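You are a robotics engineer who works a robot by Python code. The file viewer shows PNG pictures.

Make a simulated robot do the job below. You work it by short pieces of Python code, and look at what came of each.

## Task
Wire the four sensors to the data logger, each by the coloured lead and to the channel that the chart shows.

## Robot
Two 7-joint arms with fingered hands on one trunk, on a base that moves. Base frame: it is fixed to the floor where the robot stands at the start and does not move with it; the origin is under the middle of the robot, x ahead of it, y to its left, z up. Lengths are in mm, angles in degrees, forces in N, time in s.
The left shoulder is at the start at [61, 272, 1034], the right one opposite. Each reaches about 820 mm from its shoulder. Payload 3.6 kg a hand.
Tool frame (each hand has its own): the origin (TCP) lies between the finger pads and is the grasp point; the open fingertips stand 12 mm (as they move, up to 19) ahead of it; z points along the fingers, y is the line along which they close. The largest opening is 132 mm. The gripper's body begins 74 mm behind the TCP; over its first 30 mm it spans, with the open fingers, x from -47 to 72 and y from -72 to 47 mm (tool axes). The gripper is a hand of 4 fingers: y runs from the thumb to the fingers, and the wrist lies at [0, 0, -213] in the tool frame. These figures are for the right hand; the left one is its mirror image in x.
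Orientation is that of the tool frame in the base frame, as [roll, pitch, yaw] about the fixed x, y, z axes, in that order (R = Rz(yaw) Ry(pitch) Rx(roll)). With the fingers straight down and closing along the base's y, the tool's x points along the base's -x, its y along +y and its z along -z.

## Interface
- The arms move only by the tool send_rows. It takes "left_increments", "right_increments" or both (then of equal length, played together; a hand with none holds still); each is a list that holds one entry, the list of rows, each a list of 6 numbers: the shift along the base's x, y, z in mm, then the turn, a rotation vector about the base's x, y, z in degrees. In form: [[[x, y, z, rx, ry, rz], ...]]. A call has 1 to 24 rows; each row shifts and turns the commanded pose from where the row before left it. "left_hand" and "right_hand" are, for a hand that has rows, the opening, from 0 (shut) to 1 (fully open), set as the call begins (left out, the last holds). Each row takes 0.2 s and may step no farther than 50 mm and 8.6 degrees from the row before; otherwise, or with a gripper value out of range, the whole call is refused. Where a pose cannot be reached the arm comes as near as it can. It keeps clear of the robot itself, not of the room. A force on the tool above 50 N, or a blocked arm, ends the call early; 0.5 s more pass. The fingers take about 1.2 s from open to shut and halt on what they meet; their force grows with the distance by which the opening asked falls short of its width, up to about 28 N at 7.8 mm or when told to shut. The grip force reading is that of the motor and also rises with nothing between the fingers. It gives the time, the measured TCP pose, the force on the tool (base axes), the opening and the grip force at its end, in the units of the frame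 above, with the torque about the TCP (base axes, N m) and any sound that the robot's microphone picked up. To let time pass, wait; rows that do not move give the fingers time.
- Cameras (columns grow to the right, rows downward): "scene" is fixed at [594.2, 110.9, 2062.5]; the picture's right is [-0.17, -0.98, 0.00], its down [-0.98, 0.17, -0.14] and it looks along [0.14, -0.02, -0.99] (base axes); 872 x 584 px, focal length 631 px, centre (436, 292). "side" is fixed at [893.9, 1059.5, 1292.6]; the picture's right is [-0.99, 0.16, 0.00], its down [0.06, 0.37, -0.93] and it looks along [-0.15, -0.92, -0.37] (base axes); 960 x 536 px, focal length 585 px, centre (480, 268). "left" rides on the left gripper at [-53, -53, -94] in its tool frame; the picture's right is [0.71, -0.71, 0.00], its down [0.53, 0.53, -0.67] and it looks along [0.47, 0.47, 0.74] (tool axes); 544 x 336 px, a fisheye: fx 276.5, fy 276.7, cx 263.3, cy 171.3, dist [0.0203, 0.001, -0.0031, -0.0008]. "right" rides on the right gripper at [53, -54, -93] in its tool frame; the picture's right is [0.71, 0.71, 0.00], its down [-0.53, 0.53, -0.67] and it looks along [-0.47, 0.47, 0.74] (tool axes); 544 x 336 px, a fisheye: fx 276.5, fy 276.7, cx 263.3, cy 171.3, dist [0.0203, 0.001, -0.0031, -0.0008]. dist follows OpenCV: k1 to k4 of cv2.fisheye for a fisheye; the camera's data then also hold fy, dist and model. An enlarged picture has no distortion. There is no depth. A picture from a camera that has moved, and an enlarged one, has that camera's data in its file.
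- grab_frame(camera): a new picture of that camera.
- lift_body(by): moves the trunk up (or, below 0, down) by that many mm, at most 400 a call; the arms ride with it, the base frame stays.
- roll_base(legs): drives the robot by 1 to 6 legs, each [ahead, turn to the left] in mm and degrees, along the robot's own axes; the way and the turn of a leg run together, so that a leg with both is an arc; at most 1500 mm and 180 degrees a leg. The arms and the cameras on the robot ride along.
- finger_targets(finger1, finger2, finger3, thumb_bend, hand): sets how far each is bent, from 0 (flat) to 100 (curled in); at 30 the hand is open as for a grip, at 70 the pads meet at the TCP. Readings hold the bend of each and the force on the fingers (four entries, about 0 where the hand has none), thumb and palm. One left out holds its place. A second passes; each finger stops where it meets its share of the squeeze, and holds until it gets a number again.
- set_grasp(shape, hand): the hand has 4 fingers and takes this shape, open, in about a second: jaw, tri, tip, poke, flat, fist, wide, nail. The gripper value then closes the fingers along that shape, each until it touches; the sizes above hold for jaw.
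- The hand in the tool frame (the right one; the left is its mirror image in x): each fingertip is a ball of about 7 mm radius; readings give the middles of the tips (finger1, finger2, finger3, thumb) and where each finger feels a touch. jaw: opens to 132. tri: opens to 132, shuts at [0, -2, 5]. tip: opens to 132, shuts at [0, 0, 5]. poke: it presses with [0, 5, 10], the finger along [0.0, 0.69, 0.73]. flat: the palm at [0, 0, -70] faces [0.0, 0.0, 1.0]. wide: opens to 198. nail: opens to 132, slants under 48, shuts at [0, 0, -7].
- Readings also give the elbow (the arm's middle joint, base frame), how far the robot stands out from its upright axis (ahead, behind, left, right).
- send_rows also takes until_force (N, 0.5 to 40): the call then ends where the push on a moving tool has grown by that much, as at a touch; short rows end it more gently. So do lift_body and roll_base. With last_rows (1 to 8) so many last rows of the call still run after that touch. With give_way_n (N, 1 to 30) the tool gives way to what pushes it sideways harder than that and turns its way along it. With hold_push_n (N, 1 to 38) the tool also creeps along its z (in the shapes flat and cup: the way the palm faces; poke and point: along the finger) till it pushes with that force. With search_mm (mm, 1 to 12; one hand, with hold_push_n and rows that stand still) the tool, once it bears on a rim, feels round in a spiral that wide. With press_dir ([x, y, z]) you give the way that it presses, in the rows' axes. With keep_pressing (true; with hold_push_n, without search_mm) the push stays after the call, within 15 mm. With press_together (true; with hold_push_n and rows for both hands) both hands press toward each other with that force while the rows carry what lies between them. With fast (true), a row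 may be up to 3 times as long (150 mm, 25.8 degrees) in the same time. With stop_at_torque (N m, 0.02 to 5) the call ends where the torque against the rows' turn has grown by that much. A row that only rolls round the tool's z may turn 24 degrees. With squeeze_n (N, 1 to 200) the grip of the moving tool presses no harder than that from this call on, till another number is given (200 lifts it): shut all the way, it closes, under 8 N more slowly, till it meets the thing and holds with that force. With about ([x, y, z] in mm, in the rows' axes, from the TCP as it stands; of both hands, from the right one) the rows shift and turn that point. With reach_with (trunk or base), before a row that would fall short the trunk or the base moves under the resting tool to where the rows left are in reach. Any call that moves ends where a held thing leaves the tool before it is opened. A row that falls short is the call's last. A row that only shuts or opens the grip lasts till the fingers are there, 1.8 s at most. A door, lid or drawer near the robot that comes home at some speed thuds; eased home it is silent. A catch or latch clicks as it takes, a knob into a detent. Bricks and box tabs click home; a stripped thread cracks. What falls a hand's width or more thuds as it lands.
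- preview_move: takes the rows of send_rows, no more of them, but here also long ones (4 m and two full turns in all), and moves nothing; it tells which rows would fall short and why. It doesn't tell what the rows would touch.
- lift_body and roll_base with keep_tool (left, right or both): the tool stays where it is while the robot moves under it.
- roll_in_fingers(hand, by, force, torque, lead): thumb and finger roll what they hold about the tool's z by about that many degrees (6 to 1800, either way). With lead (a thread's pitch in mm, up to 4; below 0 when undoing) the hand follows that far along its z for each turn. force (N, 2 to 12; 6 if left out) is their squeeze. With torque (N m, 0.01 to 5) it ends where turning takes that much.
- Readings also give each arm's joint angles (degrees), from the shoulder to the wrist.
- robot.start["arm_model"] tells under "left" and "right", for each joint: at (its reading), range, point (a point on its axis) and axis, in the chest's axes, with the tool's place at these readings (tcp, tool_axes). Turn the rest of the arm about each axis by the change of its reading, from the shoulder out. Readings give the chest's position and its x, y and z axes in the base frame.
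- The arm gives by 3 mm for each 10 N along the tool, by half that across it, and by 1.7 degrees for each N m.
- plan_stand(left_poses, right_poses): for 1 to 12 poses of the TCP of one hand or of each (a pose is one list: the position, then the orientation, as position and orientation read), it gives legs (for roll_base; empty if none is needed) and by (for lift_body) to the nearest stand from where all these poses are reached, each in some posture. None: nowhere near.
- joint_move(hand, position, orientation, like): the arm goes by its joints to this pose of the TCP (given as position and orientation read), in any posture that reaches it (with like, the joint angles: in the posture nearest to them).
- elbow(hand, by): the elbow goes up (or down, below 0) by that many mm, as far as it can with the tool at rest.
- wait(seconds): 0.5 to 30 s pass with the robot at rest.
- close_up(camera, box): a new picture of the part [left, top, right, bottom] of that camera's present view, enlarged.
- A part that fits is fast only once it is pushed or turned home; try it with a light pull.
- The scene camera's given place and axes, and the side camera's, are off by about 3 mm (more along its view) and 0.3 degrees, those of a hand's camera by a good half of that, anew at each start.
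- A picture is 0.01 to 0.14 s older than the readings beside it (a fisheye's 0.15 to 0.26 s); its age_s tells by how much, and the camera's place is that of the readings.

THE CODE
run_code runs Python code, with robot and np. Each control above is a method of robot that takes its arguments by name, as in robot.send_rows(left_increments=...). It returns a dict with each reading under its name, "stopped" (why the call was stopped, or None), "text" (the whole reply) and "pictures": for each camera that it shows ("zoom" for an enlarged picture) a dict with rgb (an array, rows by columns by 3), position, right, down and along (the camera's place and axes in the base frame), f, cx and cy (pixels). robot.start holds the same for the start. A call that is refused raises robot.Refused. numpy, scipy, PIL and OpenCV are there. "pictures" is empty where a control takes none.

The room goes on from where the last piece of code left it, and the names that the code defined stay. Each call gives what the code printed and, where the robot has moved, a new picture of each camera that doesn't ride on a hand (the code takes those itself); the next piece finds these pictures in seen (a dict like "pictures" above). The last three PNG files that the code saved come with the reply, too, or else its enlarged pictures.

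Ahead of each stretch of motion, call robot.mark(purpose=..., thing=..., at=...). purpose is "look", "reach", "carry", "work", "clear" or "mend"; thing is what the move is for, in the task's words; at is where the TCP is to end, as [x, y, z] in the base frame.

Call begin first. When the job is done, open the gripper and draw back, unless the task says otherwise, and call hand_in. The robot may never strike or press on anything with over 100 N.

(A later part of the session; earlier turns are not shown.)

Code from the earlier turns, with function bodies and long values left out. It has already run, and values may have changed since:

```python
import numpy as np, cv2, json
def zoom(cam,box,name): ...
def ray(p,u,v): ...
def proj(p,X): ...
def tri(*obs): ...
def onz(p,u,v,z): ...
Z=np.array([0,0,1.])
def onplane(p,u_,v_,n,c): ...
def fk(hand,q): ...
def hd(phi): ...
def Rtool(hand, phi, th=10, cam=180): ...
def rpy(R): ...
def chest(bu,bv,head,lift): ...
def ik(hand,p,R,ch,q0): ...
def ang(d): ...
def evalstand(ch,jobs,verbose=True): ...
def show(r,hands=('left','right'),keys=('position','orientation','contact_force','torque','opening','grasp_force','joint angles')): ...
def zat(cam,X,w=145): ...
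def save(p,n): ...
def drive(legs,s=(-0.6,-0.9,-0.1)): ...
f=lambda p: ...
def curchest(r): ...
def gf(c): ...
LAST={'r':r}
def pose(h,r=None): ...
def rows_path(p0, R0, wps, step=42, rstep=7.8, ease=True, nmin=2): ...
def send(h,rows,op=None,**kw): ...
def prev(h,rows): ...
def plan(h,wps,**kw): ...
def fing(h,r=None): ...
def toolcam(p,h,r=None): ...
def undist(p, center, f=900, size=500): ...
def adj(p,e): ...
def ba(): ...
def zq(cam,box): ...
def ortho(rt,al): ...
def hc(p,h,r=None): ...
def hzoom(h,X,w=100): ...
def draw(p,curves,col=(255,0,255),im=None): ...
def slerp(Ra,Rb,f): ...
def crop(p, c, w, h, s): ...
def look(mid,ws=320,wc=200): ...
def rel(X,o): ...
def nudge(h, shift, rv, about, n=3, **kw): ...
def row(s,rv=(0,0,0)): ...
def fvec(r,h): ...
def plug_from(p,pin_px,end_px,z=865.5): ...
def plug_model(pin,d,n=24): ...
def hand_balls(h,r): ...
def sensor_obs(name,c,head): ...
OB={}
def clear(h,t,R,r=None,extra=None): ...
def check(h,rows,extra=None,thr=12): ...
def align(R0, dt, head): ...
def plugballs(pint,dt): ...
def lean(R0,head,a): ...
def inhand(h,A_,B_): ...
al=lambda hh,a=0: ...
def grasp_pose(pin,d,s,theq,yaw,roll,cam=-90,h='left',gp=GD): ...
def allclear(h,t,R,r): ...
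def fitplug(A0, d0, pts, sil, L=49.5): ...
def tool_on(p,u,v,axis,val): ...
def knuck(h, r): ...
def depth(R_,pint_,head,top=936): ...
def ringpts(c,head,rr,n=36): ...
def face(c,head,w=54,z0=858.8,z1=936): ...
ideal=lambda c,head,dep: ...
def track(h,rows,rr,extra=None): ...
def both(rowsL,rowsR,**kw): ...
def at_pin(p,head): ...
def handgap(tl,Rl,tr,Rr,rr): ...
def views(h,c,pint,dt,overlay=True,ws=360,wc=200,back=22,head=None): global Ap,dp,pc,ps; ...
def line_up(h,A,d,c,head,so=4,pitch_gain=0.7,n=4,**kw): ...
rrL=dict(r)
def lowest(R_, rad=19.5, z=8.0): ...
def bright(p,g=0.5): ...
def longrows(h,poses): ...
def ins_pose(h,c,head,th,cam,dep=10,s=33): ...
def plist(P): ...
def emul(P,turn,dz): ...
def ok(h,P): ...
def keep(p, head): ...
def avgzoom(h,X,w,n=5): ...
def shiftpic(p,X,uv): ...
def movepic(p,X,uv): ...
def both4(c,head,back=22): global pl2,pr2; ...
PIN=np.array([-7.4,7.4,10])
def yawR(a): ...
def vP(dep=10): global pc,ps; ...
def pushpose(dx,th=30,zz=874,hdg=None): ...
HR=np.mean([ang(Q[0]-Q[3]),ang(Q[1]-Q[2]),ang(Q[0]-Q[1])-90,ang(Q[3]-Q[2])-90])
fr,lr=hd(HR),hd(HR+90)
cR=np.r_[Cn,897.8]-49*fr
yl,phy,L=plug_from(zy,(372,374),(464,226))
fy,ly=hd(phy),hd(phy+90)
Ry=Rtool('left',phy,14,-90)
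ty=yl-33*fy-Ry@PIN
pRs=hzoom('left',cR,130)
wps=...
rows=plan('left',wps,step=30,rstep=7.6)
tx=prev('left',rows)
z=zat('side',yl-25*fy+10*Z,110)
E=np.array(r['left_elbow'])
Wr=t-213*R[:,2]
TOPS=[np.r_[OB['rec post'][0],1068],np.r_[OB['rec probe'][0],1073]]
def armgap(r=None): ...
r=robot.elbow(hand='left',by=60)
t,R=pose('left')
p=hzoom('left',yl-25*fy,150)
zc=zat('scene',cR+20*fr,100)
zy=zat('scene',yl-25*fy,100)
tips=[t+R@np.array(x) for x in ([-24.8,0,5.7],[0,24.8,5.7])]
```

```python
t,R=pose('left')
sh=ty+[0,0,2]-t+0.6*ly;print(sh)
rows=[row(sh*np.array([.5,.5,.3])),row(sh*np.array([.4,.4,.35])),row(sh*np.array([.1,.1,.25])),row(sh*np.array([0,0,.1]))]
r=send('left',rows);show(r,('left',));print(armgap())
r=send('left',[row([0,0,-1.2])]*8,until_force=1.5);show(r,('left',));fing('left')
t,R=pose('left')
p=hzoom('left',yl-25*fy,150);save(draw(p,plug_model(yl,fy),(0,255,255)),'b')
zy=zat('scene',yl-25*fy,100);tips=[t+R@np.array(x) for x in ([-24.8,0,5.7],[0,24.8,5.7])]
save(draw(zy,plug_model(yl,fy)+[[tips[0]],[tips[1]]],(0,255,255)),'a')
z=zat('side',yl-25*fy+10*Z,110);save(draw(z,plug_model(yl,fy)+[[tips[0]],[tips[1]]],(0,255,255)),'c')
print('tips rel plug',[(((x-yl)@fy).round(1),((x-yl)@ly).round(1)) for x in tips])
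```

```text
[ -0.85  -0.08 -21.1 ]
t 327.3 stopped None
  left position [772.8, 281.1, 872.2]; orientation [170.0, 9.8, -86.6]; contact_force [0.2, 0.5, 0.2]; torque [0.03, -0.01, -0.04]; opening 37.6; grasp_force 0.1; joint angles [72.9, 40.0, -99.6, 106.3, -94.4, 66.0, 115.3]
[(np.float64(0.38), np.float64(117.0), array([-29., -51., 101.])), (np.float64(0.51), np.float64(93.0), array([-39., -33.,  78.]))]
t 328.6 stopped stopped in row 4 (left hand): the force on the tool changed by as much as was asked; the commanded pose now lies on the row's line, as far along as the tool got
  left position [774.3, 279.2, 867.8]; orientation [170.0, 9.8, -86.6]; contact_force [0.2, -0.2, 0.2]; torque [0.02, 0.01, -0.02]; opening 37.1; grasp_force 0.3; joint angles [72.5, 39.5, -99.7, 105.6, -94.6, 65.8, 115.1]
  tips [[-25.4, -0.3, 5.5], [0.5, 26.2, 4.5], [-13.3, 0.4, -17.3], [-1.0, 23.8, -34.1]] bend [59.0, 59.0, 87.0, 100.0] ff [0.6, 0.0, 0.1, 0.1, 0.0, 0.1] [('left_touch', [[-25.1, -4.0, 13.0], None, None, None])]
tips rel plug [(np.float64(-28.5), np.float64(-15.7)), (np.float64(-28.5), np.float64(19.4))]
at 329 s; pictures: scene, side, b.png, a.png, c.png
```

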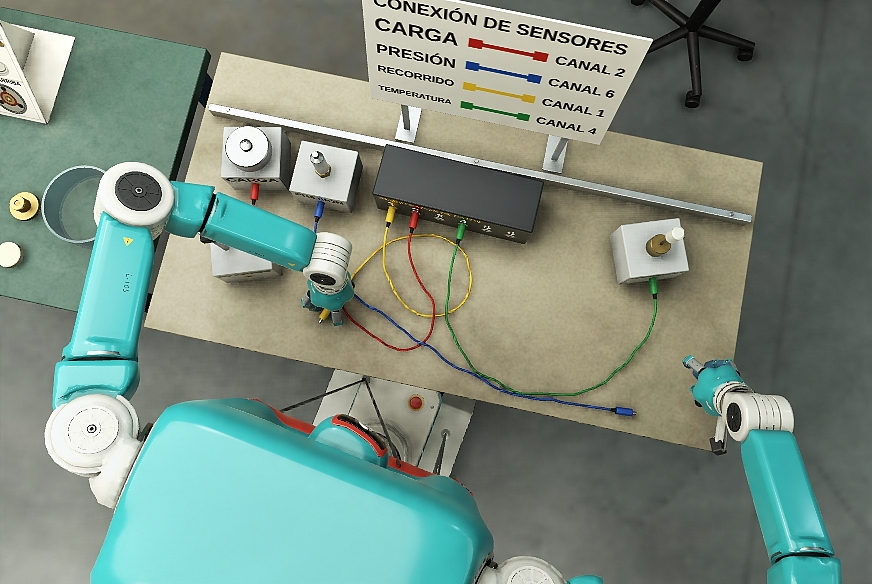

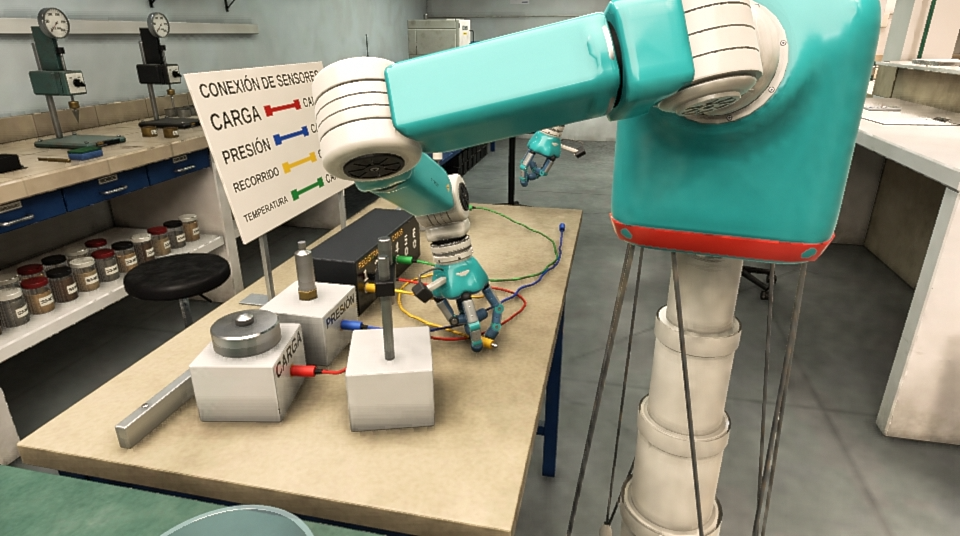

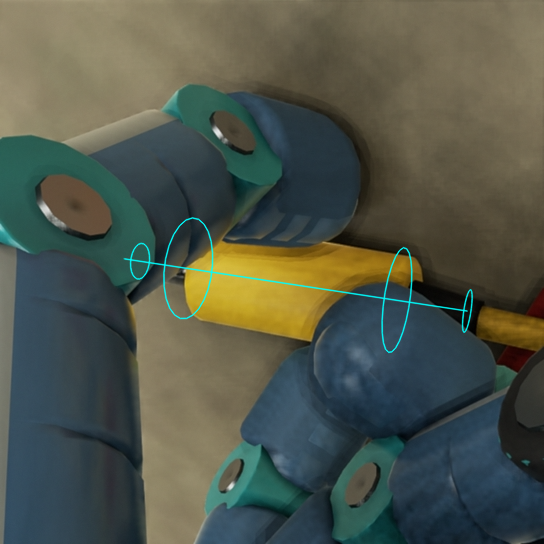

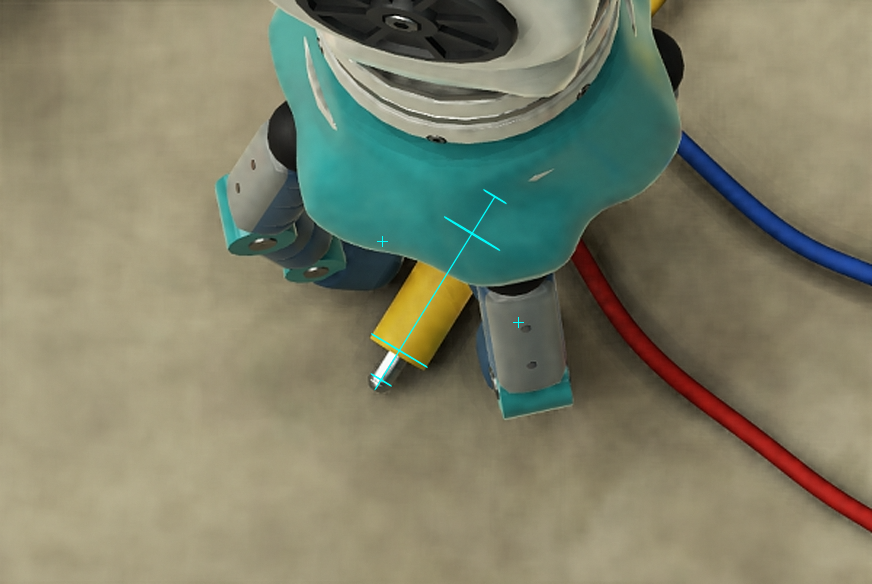

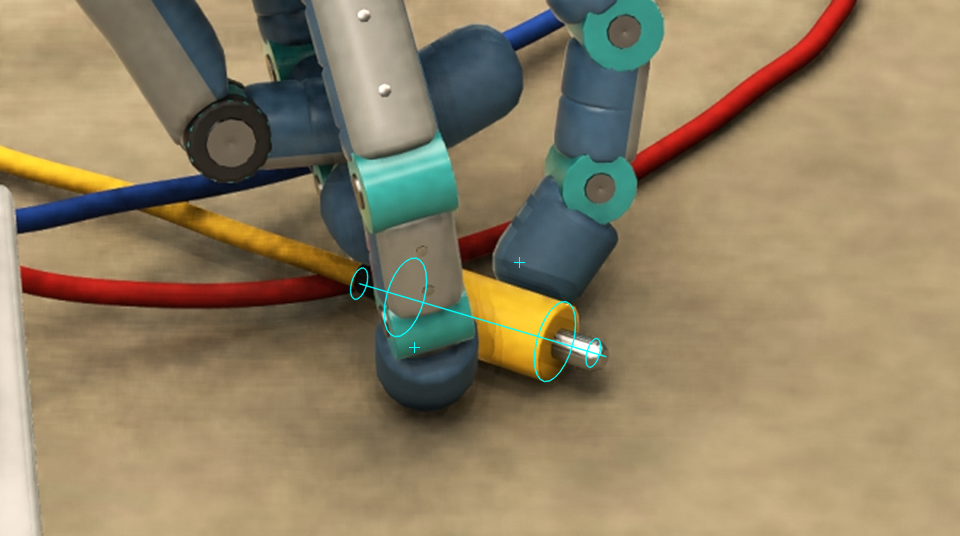

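```python
r=send('left',[row(1.4*Z-0.6*ly-0.7*fy),row(0.9*Z-0.5*ly-0.6*fy)]);show(r,('left',))
r=robot.finger_targets(finger1=66.5,finger2=66.5,hand='left');LAST['r']=r;show(r,('left',));fing('left')
robot.mark(purpose='carry',thing='yellow lead plug to RECORRIDO',at=ins_pose('left',cR,HR,14,-90,dep=-15)[0].round(0).tolist())
r=send('left',[row([0,0,2]),row([0,0,3]),row([0,0,4]),row([0,0,3])])
show(r,('left',));fing('left')
p=hzoom('left',yl-25*fy+10*Z,140);save(draw(p,plug_model(yl+10*Z,fy),(0,255,255)),'b')
z=zat('side',yl-25*fy+10*Z,100);save(draw(z,plug_model(yl+10*Z,fy),(0,255,255)),'a')
zy=zat('scene',yl-25*fy,100);save(draw(zy,plug_model(yl+10*Z,fy),(0,255,255)),'c')
```

```text
t 329.5 stopped None
  left position [775.6, 280.3, 871.1]; orientation [170.0, 9.8, -86.6]; contact_force [0.2, -0.1, 0.6]; torque [0.04, -0.01, 0.02]; opening 37.5; grasp_force 0.1; joint angles [72.7, 39.9, -99.6, 105.7, -94.3, 65.9, 114.8]
t 330.8 stopped None
  left position [776.6, 280.9, 872.1]; orientation [169.9, 9.5, -86.8]; contact_force [1.8, 0.6, 4.5]; torque [0.03, 0.07, 0.03]; opening 34.0; grasp_force 13.0; joint angles [72.8, 40.0, -99.4, 105.7, -94.1, 66.0, 114.6]
  tips [[-14.2, -0.3, 6.2], [-0.6, 17.1, 6.7], [-13.4, 0.3, -17.1], [-1.0, 23.8, -34.1]] bend [65.0, 63.0, 87.0, 100.0] ff [10.3, 14.7, 0.0, 0.0, 0.1, 0.1] [('left_touch', [[-10.1, 3.1, 5.5], [-1.4, 15.1, 10.0], None, None])]
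t 332.3 stopped None
  left position [775.2, 279.9, 883.3]; orientation [170.0, 9.8, -86.7]; contact_force [0.5, -0.6, -0.1]; torque [0.01, -0.03, -0.03]; opening 36.7; grasp_force 5.6; joint angles [73.8, 40.8, -98.9, 107.2, -93.4, 66.8, 115.3]
  tips [[-18.9, -0.2, 7.6], [0.1, 13.6, 6.3], [-13.4, 0.3, -17.1], [-1.0, 23.8, -34.1]] bend [62.0, 66.0, 87.0, 100.0] ff [5.7, 5.6, 0.0, 0.0, 0.0, 0.0] [('left_touch', [[-14.8, 1.9, 7.3], [-3.4, 11.5, 5.9], None, None])]
at 332 s; pictures: scene, side, b.png, a.png, c.png
```

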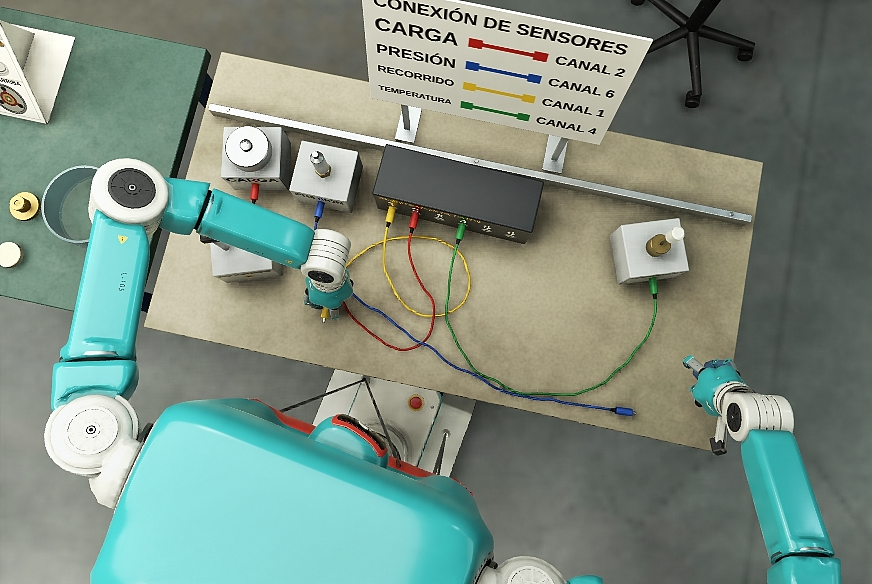

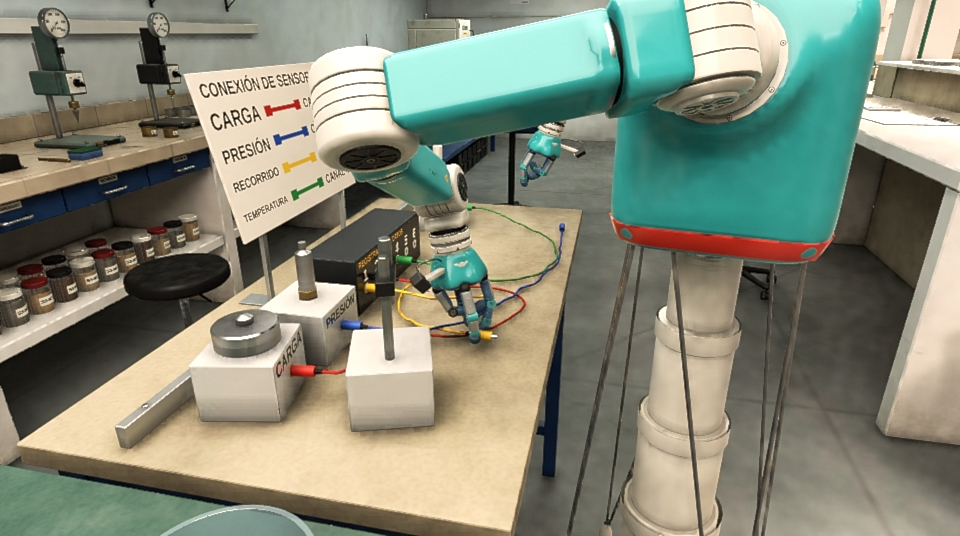

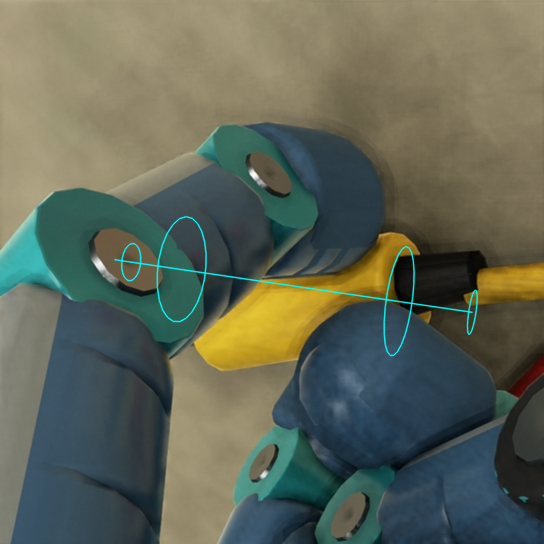

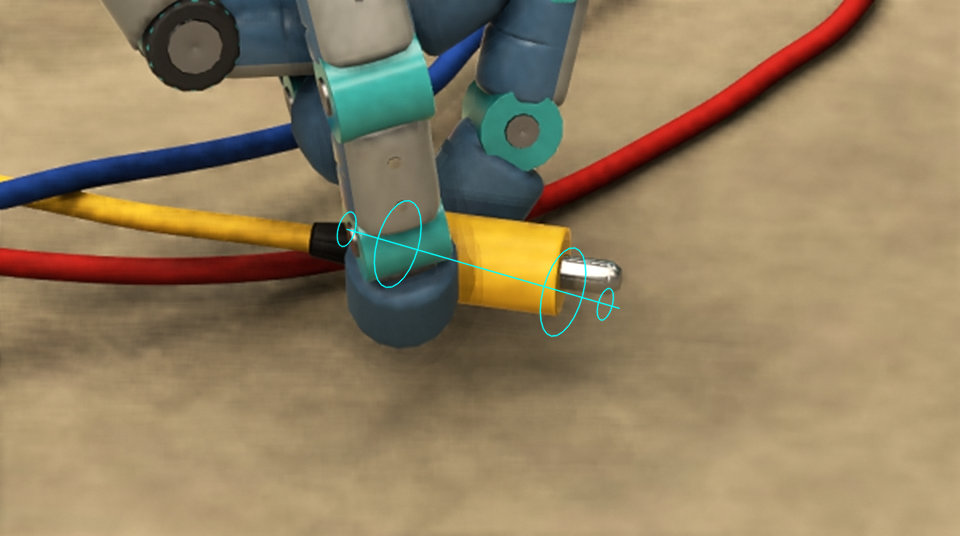

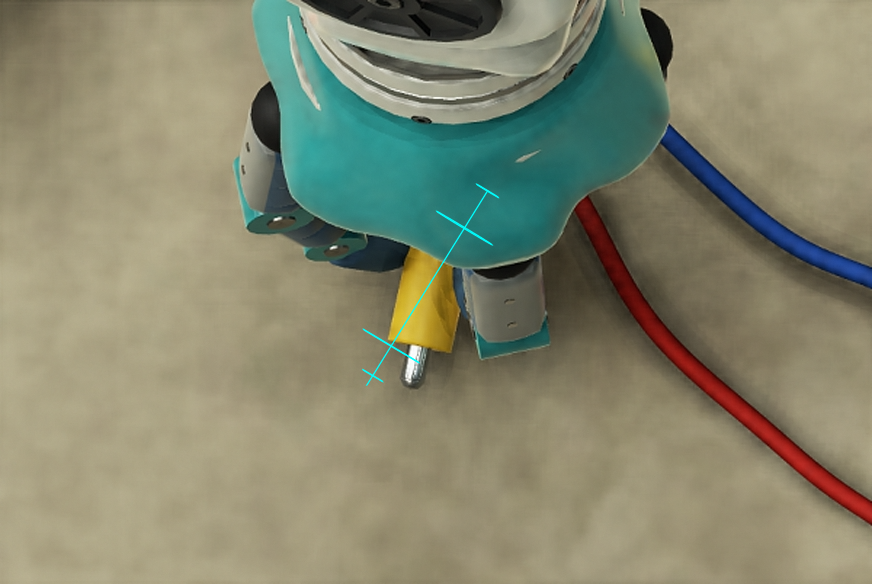

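```python
r=robot.finger_targets(finger1=65.2,finger2=65.0,hand='left');LAST['r']=r;show(r,('left',));fing('left')
p=hzoom('left',yl-25*fy+10*Z,140);save(draw(p,plug_model(yl+10*Z,fy),(0,255,255)),'b')
z=zat('side',yl-25*fy+10*Z,100);save(draw(z,plug_model(yl+10*Z,fy),(0,255,255)),'a')
zy=zat('scene',yl-25*fy,100);save(draw(zy,plug_model(yl+10*Z,fy),(0,255,255)),'c')
```

```text
t 333.6 stopped None
  left position [775.1, 280.0, 883.1]; orientation [170.0, 9.8, -86.7]; contact_force [0.4, -0.4, -0.1]; torque [0.01, -0.03, 0.01]; opening 36.3; grasp_force 3.8; joint angles [73.8, 40.8, -98.9, 107.2, -93.4, 66.8, 115.3]
  tips [[-19.5, 0.2, 7.3], [0.0, 14.6, 5.1], [-12.5, 0.4, -17.1], [-1.0, 23.8, -34.1]] bend [62.0, 65.0, 87.0, 100.0] ff [3.4, 3.4, 0.0, 0.1, 0.0, 0.0] [('left_touch', [[-15.2, 1.8, 7.0], [-4.2, 11.3, 5.8], None, None])]
at 334 s; pictures: scene, side, b.png, a.png, c.png
```

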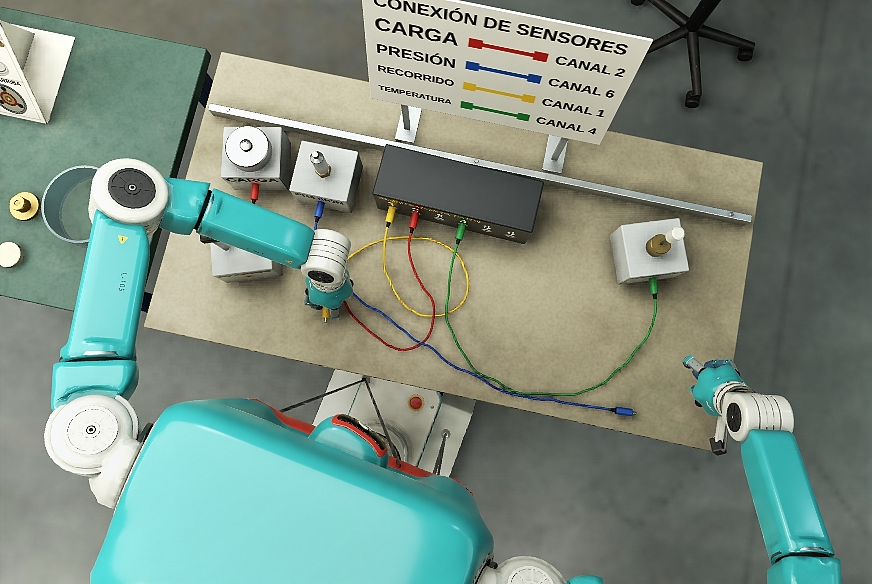

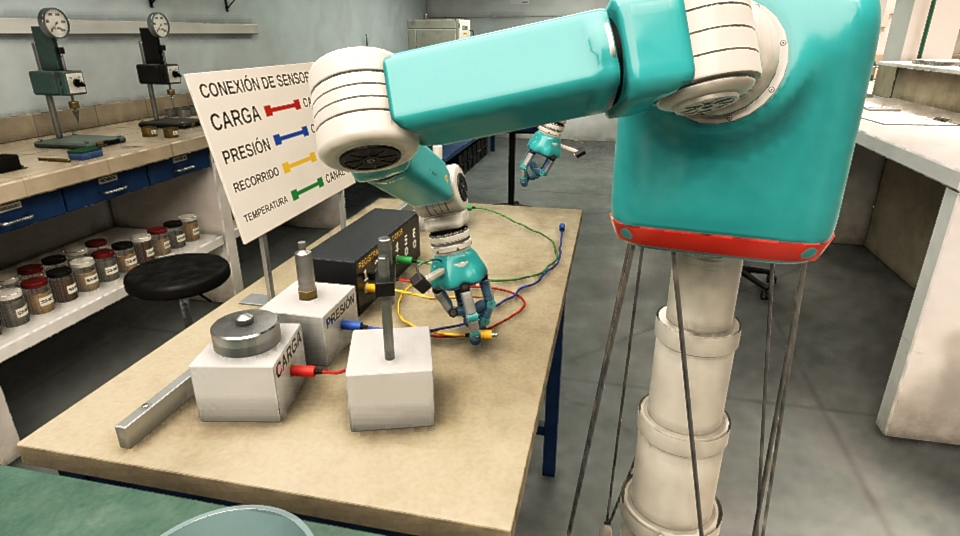

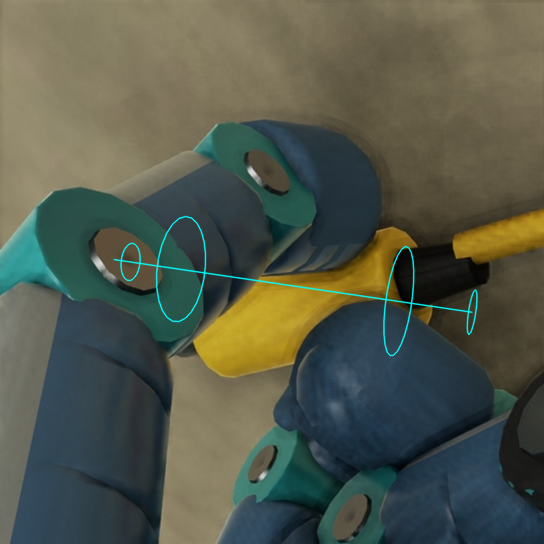

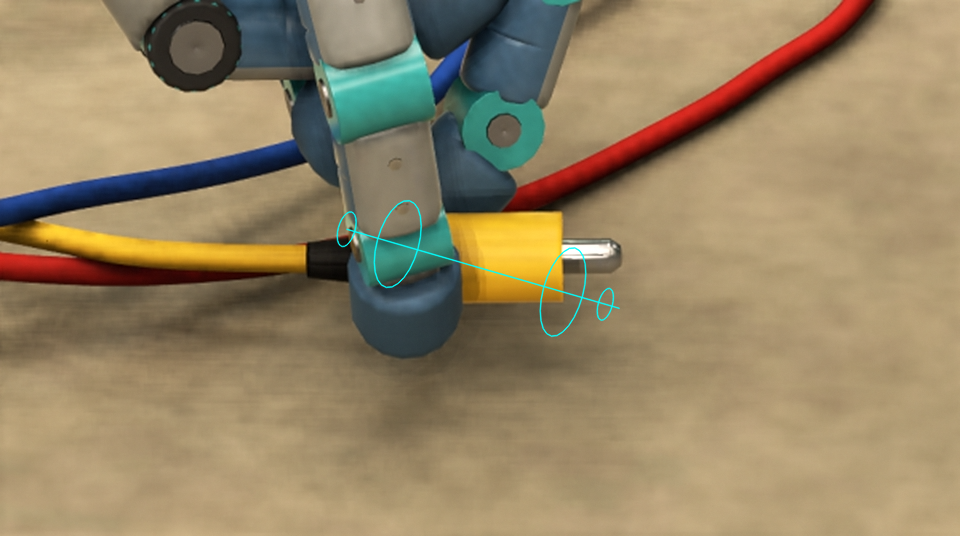

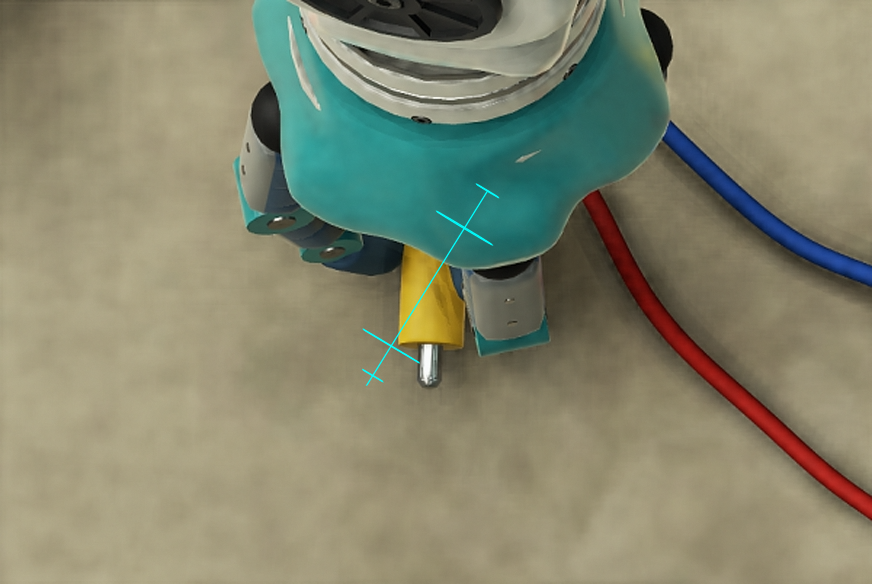

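```python
r=robot.finger_targets(finger1=68,hand='left');LAST['r']=r;show(r,('left',));fing('left')
p=hzoom('left',yl-25*fy+10*Z,140);save(draw(p,plug_model(yl+10*Z,fy),(0,255,255)),'b')
z=zat('side',yl-25*fy+10*Z,100);save(draw(z,plug_model(yl+10*Z,fy),(0,255,255)),'a')
zy=zat('scene',yl-25*fy,100);save(draw(zy,plug_model(yl+10*Z,fy),(0,255,255)),'c')
```

```text
t 334.9 stopped None
  left position [775.1, 280.0, 883.2]; orientation [170.0, 9.8, -86.7]; contact_force [0.1, -0.5, -0.4]; torque [-0.02, 0.03, -0.02]; opening 31.5; grasp_force 0.1; joint angles [73.8, 40.8, -98.9, 107.2, -93.4, 66.8, 115.3]
  tips [[-7.7, 0.2, 4.2], [0.5, 15.9, 5.9], [-12.5, -0.5, -17.6], [-1.0, 23.8, -34.1]] bend [70.0, 64.0, 86.0, 100.0] ff [0.0, 0.3, 0.1, 0.1, 0.1, 0.0] []
at 335 s; pictures: scene, side, b.png, a.png, c.png
```

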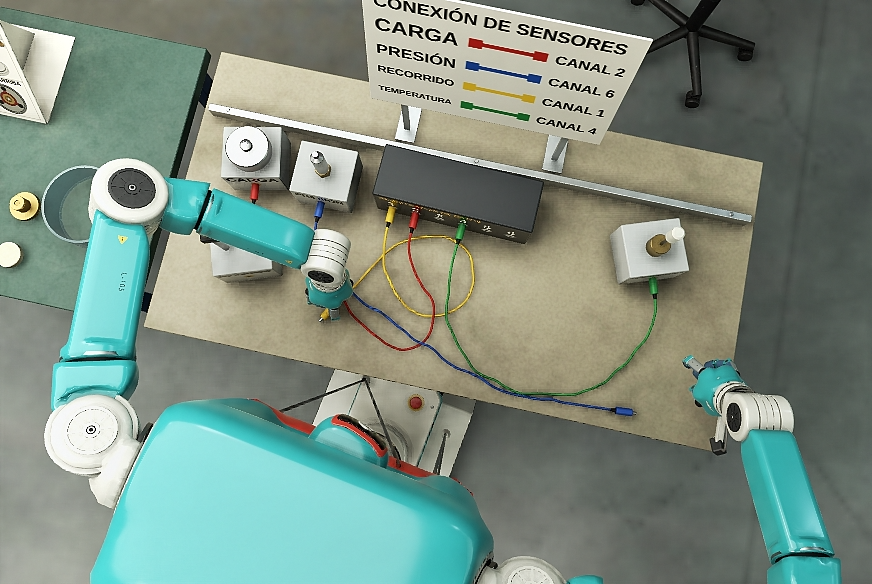

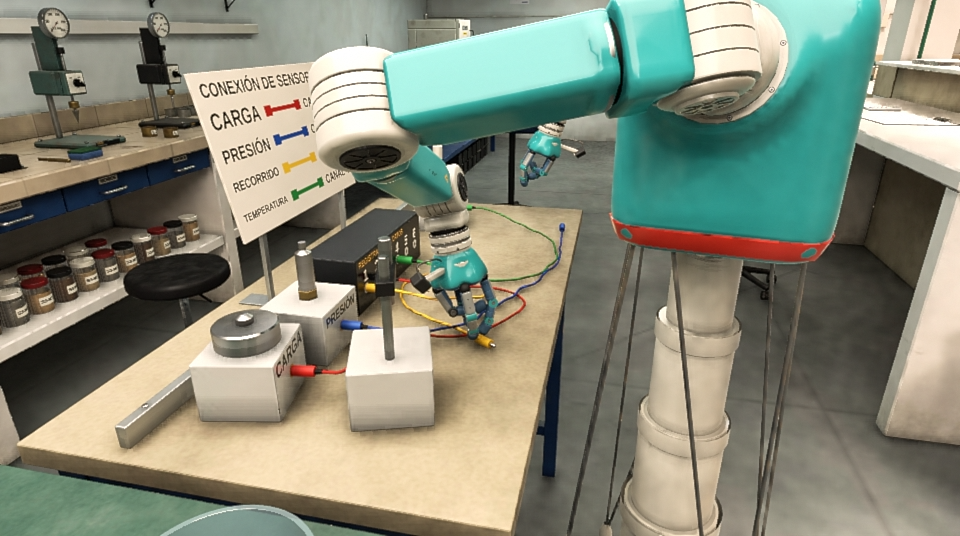

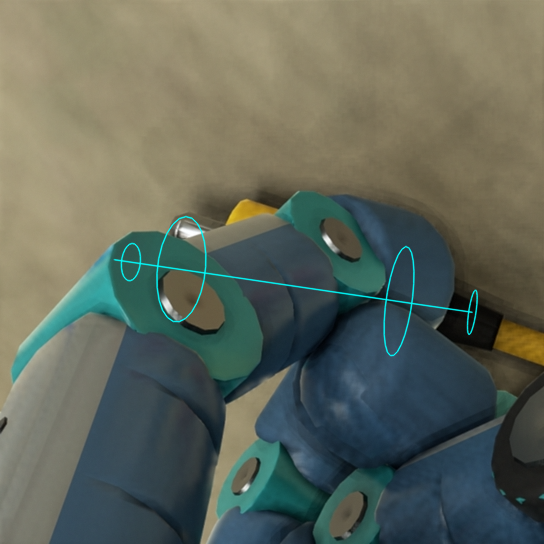

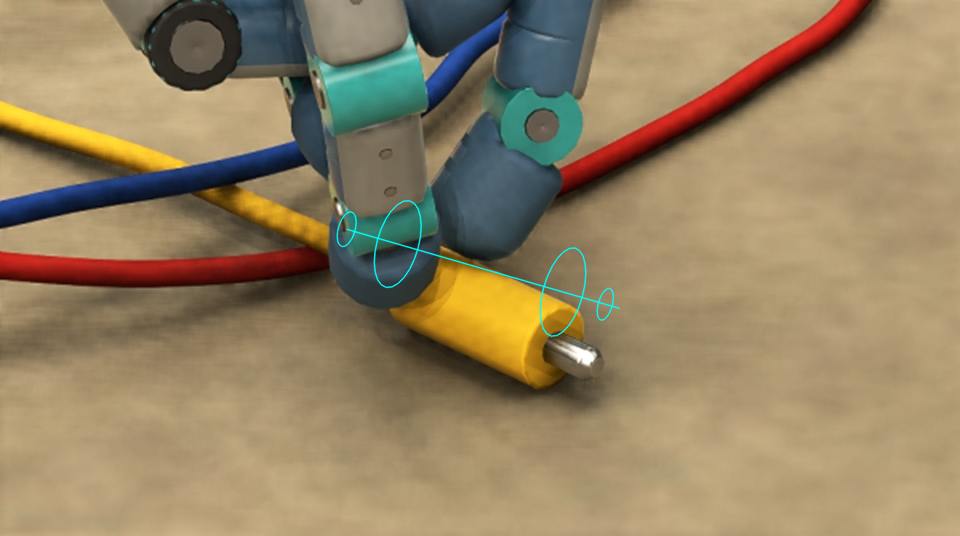

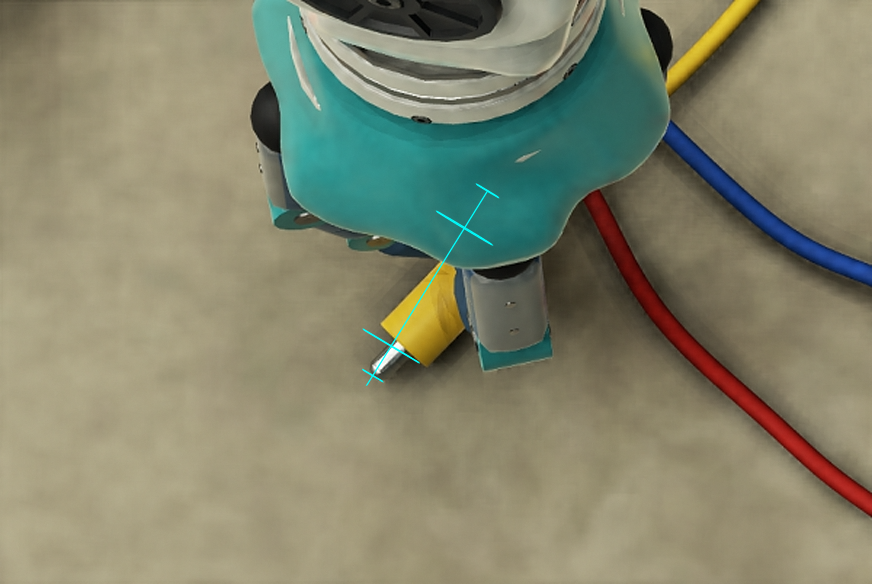

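```python
robot.mark(purpose='mend',thing='yellow lead plug, pick it up again',at=[775,280,871])
r=robot.finger_targets(finger1=59,finger2=59,hand='left');LAST['r']=r;fing('left')
p=hzoom('left',yl-28*fy,140);z=zat('side',yl-25*fy+10*Z,100);zy=zat('scene',yl-25*fy,100)
yl2,dy=fitplug(yl,hd(128),[(zy,372,376,0),(zy,405,345,10),(z,603,365,0),(z,555,347,10)],[(zy,440,264,7),(zy,385,319,7),(zy,462,333,7),(z,395,316,7),(z,528,385,7),(z,470,262,7),(z,570,306,7)])
save(draw(p,plug_model(yl2,dy),(0,255,255)),'b');save(draw(z,plug_model(yl2,dy),(0,255,255)),'a');save(draw(zy,plug_model(yl2,dy),(0,255,255)),'c')
```

```text
  tips [[-24.5, -0.1, 4.5], [-0.7, 24.5, 4.7], [-12.5, -0.1, -16.6], [-1.0, 23.8, -34.1]] bend [59.0, 59.0, 87.0, 100.0] ff [0.0, 0.1, 0.0, 0.0, 0.1, 0.0] []
pin [742.8 311.4 865.4] heading 125.7 pitch 0.6 res [-0.2  0.1 -0.   0.1  0.   0.   0.3  0.2 -0.4  0.1 -0.1  0.1  0.1 -0.  -0.  -0.6  0.1 -0.6 -0.3]
at 337 s; pictures: scene, side, b.png, a.png, c.png
```

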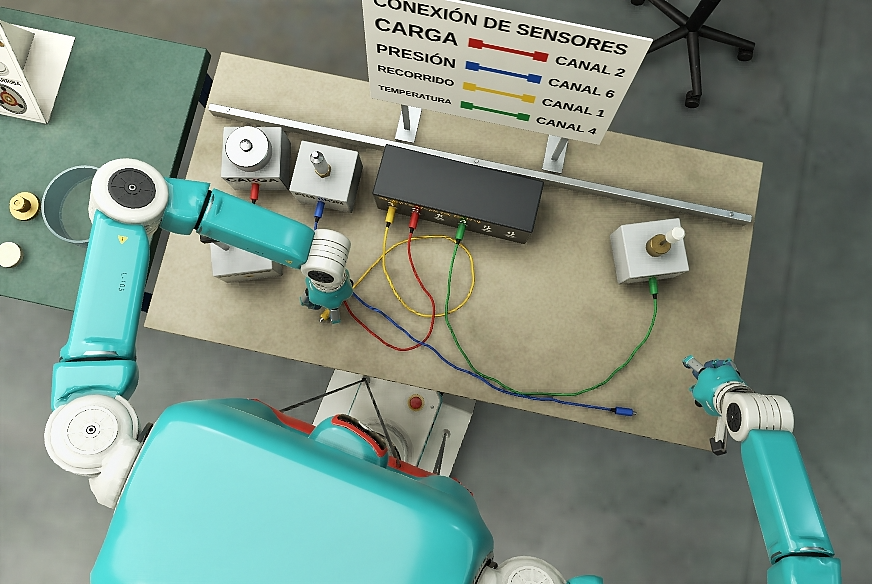

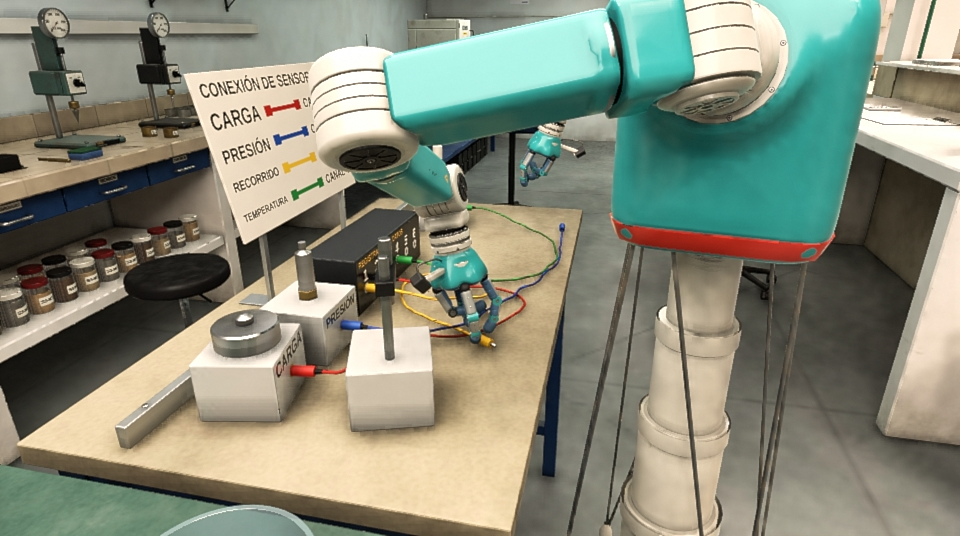

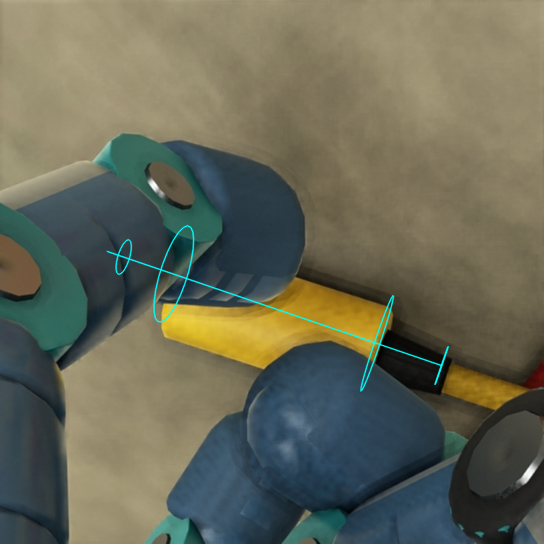

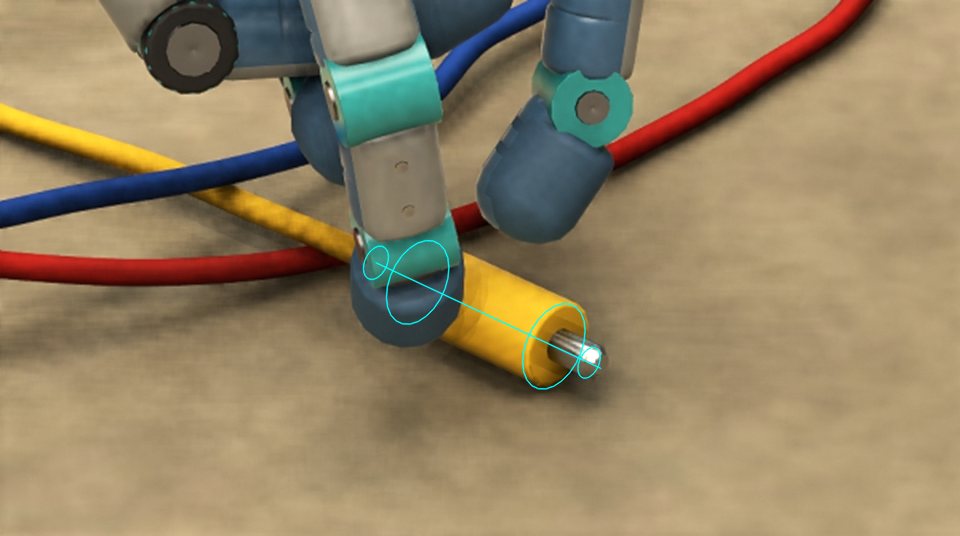

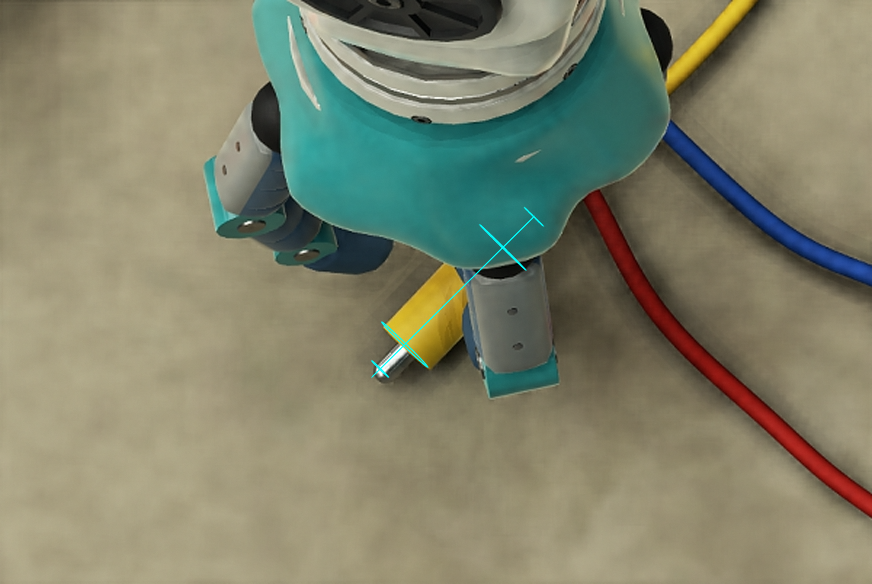

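```python
yl,dy=fitplug(yl2,dy,[(zy,376,380,0),(zy,407,345,10),(z,606,363,0),(z,556,345,10)],[(zy,444,264,7),(zy,387,320,7),(zy,462,336,7),(z,450,343,7),(z,525,383,7),(z,470,255,7),(z,570,301,7)])
X1=onz(p,447,376,866.5);X2=onz(p,378,352,866.2);print('handcam relief',((X1-yl)@dy).round(1),((X1-yl)@np.cross(Z,dy)).round(1))
phy=ang(dy);fy,ly=hd(phy),hd(phy+90);yl[2]=865.5
Ry=Rtool('left',phy,14,-90);ty=yl-33.5*fy-Ry@PIN;ty[2]=872
t,R=pose('left');print(ty.round(1),rel(ty,t))
rows=plan('left',[(np.r_[ty[:2],880.5],Ry),(ty,Ry)],step=4.5,rstep=4.5)
r=send('left',rows);show(r,('left',));print(armgap())
t,R=pose('left')
p=hzoom('left',yl-25*fy,150);save(draw(p,plug_model(yl,fy),(0,255,255)),'b')
zy=zat('scene',yl-25*fy,100);tips=[t+R@np.array(x) for x in ([-24.8,0,5.7],[0,24.8,5.7])]
save(draw(zy,plug_model(yl,fy)+[[tips[0]],[tips[1]]],(0,255,255)),'a')
z=zat('side',yl-25*fy+10*Z,110);save(draw(z,plug_model(yl,fy)+[[tips[0]],[tips[1]]],(0,255,255)),'c')
print('tips rel plug',[(((x-yl)@fy).round(1),((x-yl)@ly).round(1)) for x in tips])
```

```text
pin [742.2 310.8 865.5] heading 126.7 pitch 0.4 res [ 0.2  0.1  0.  -0.3 -0.1 -0.   0.3  0.1 -0.4 -0.1 -0.1  0.1 -0.2  0.2 -0.  -0.2  0.5  0.1 -0.1]
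handcam relief -50.4 0.2
[769.8 273.8 872. ] [ -5.17  -6.29 -11.1 ]
t 338.4 stopped None
  left position [770.1, 274.3, 872.1]; orientation [170.2, 9.8, -98.8]; contact_force [0.4, 0.4, 0.4]; torque [-0.01, 0.0, 0.0]; opening 37.4; grasp_force 0.0; joint angles [74.1, 36.8, -100.3, 105.3, -95.3, 68.3, 106.2]
[(np.float64(0.33), np.float64(126.0), array([-31., -55., 109.])), (np.float64(0.45), np.float64(102.0), array([-41., -36.,  86.]))]
tips rel plug [(np.float64(-27.4), np.float64(-18.0)), (np.float64(-27.6), np.float64(17.1))]
at 338 s; pictures: scene, side, b.png, a.png, c.png
```

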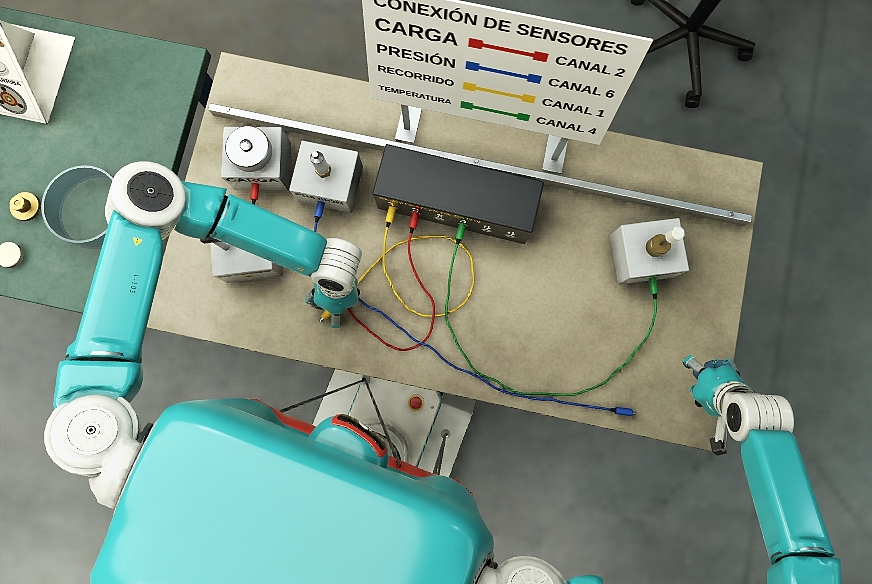

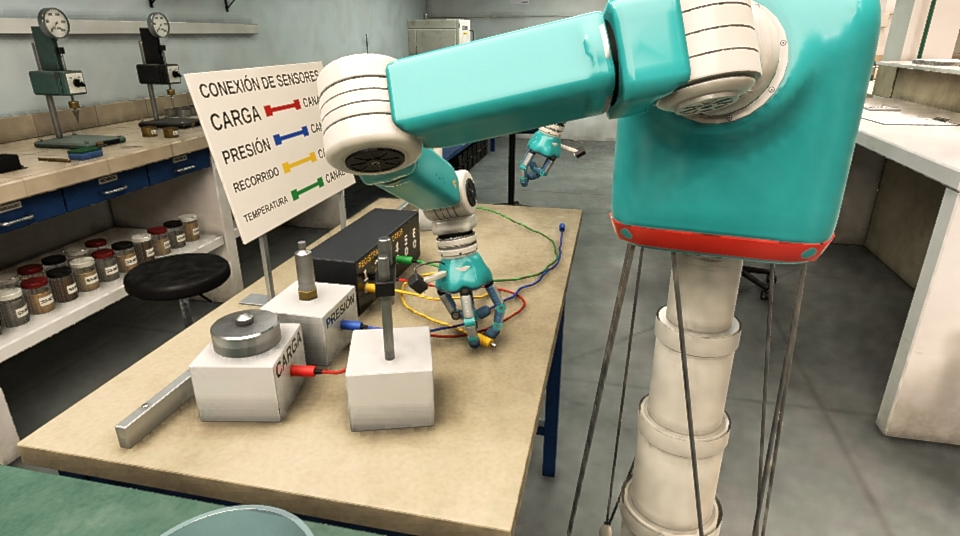

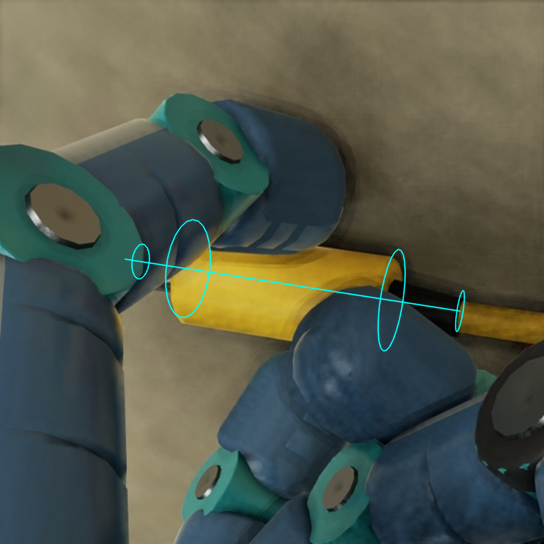

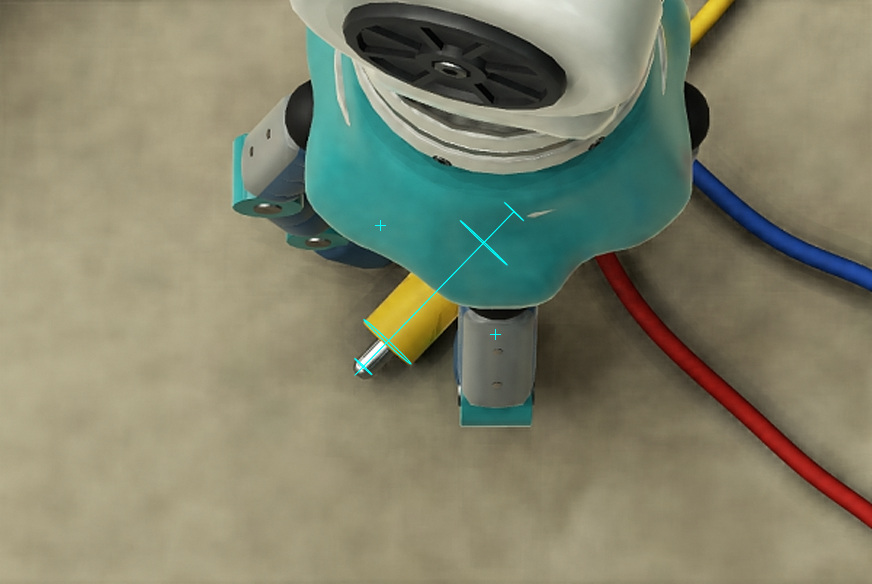

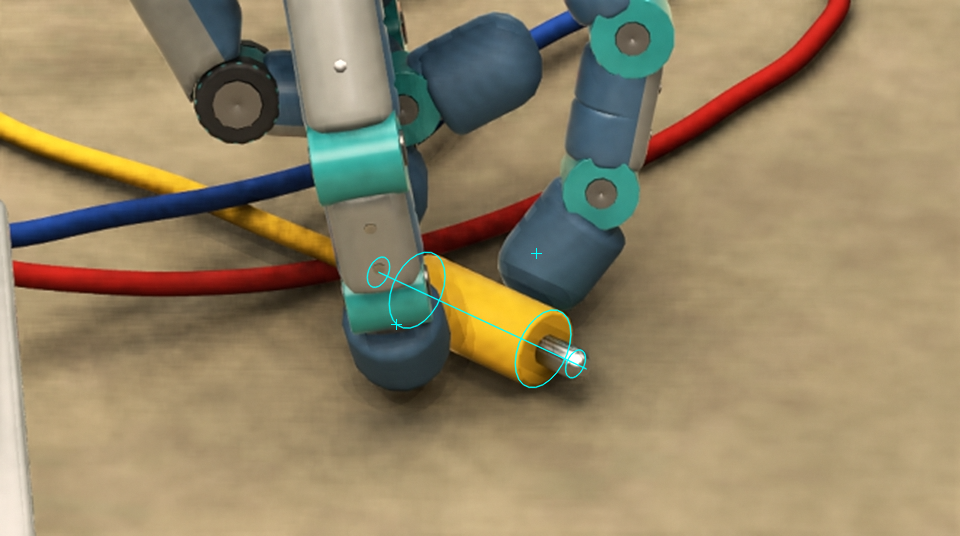

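```python
r=send('left',[row([0,0,-1.0])])
r=robot.finger_targets(finger1=72,finger2=72,hand='left');LAST['r']=r;show(r,('left',));fing('left')
robot.mark(purpose='carry',thing='yellow lead plug to RECORRIDO',at=ins_pose('left',cR,HR,14,-90,dep=-15)[0].round(0).tolist())
r=send('left',[row([0,0,2]),row([0,0,3]),row([0,0,4]),row([0,0,3])])
show(r,('left',));fing('left')
p=hzoom('left',yl-25*fy+10*Z,140);save(draw(p,plug_model(yl+10*Z,fy),(0,255,255)),'b')
z=zat('side',yl-25*fy+10*Z,100);save(draw(z,plug_model(yl+10*Z,fy),(0,255,255)),'a')
zy=zat('scene',yl-25*fy,100);save(draw(zy,plug_model(yl+10*Z,fy),(0,255,255)),'c')
```

```text
t 340.3 stopped None
  left position [770.0, 273.8, 874.5]; orientation [170.1, 9.7, -98.8]; contact_force [-0.7, 1.0, 7.1]; torque [0.1, 0.09, 0.02]; opening 36.5; grasp_force 8.6; joint angles [74.2, 36.8, -100.1, 105.2, -94.8, 68.5, 106.0]
  tips [[-15.9, 0.3, 9.6], [-0.1, 16.5, 9.0], [-12.3, 0.2, -17.5], [-1.0, 23.8, -34.1]] bend [63.0, 62.0, 86.0, 100.0] ff [8.3, 9.0, 0.1, 0.1, 0.0, 0.0] [('left_touch', [[-13.7, 0.9, 12.2], [0.2, 14.6, 12.3], None, None])]
t 341.6 stopped None
  left position [770.2, 275.2, 883.3]; orientation [170.3, 9.8, -98.6]; contact_force [-0.2, -0.3, -0.4]; torque [0.02, 0.02, 0.0]; opening 36.6; grasp_force 4.6; joint angles [75.0, 37.8, -99.6, 106.6, -94.4, 69.1, 106.5]
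  tips [[-14.2, -0.1, 8.5], [0.6, 17.0, 10.4], [-13.4, 0.1, -17.3], [-1.0, 23.8, -34.1]] bend [63.0, 62.0, 87.0, 100.0] ff [5.1, 5.2, 0.0, 0.0, 0.1, 0.1] [('left_touch', [[-12.2, 2.9, 9.4], [-3.2, 14.4, 10.0], None, None])]
at 342 s; pictures: scene, side, b.png, a.png, c.png
```

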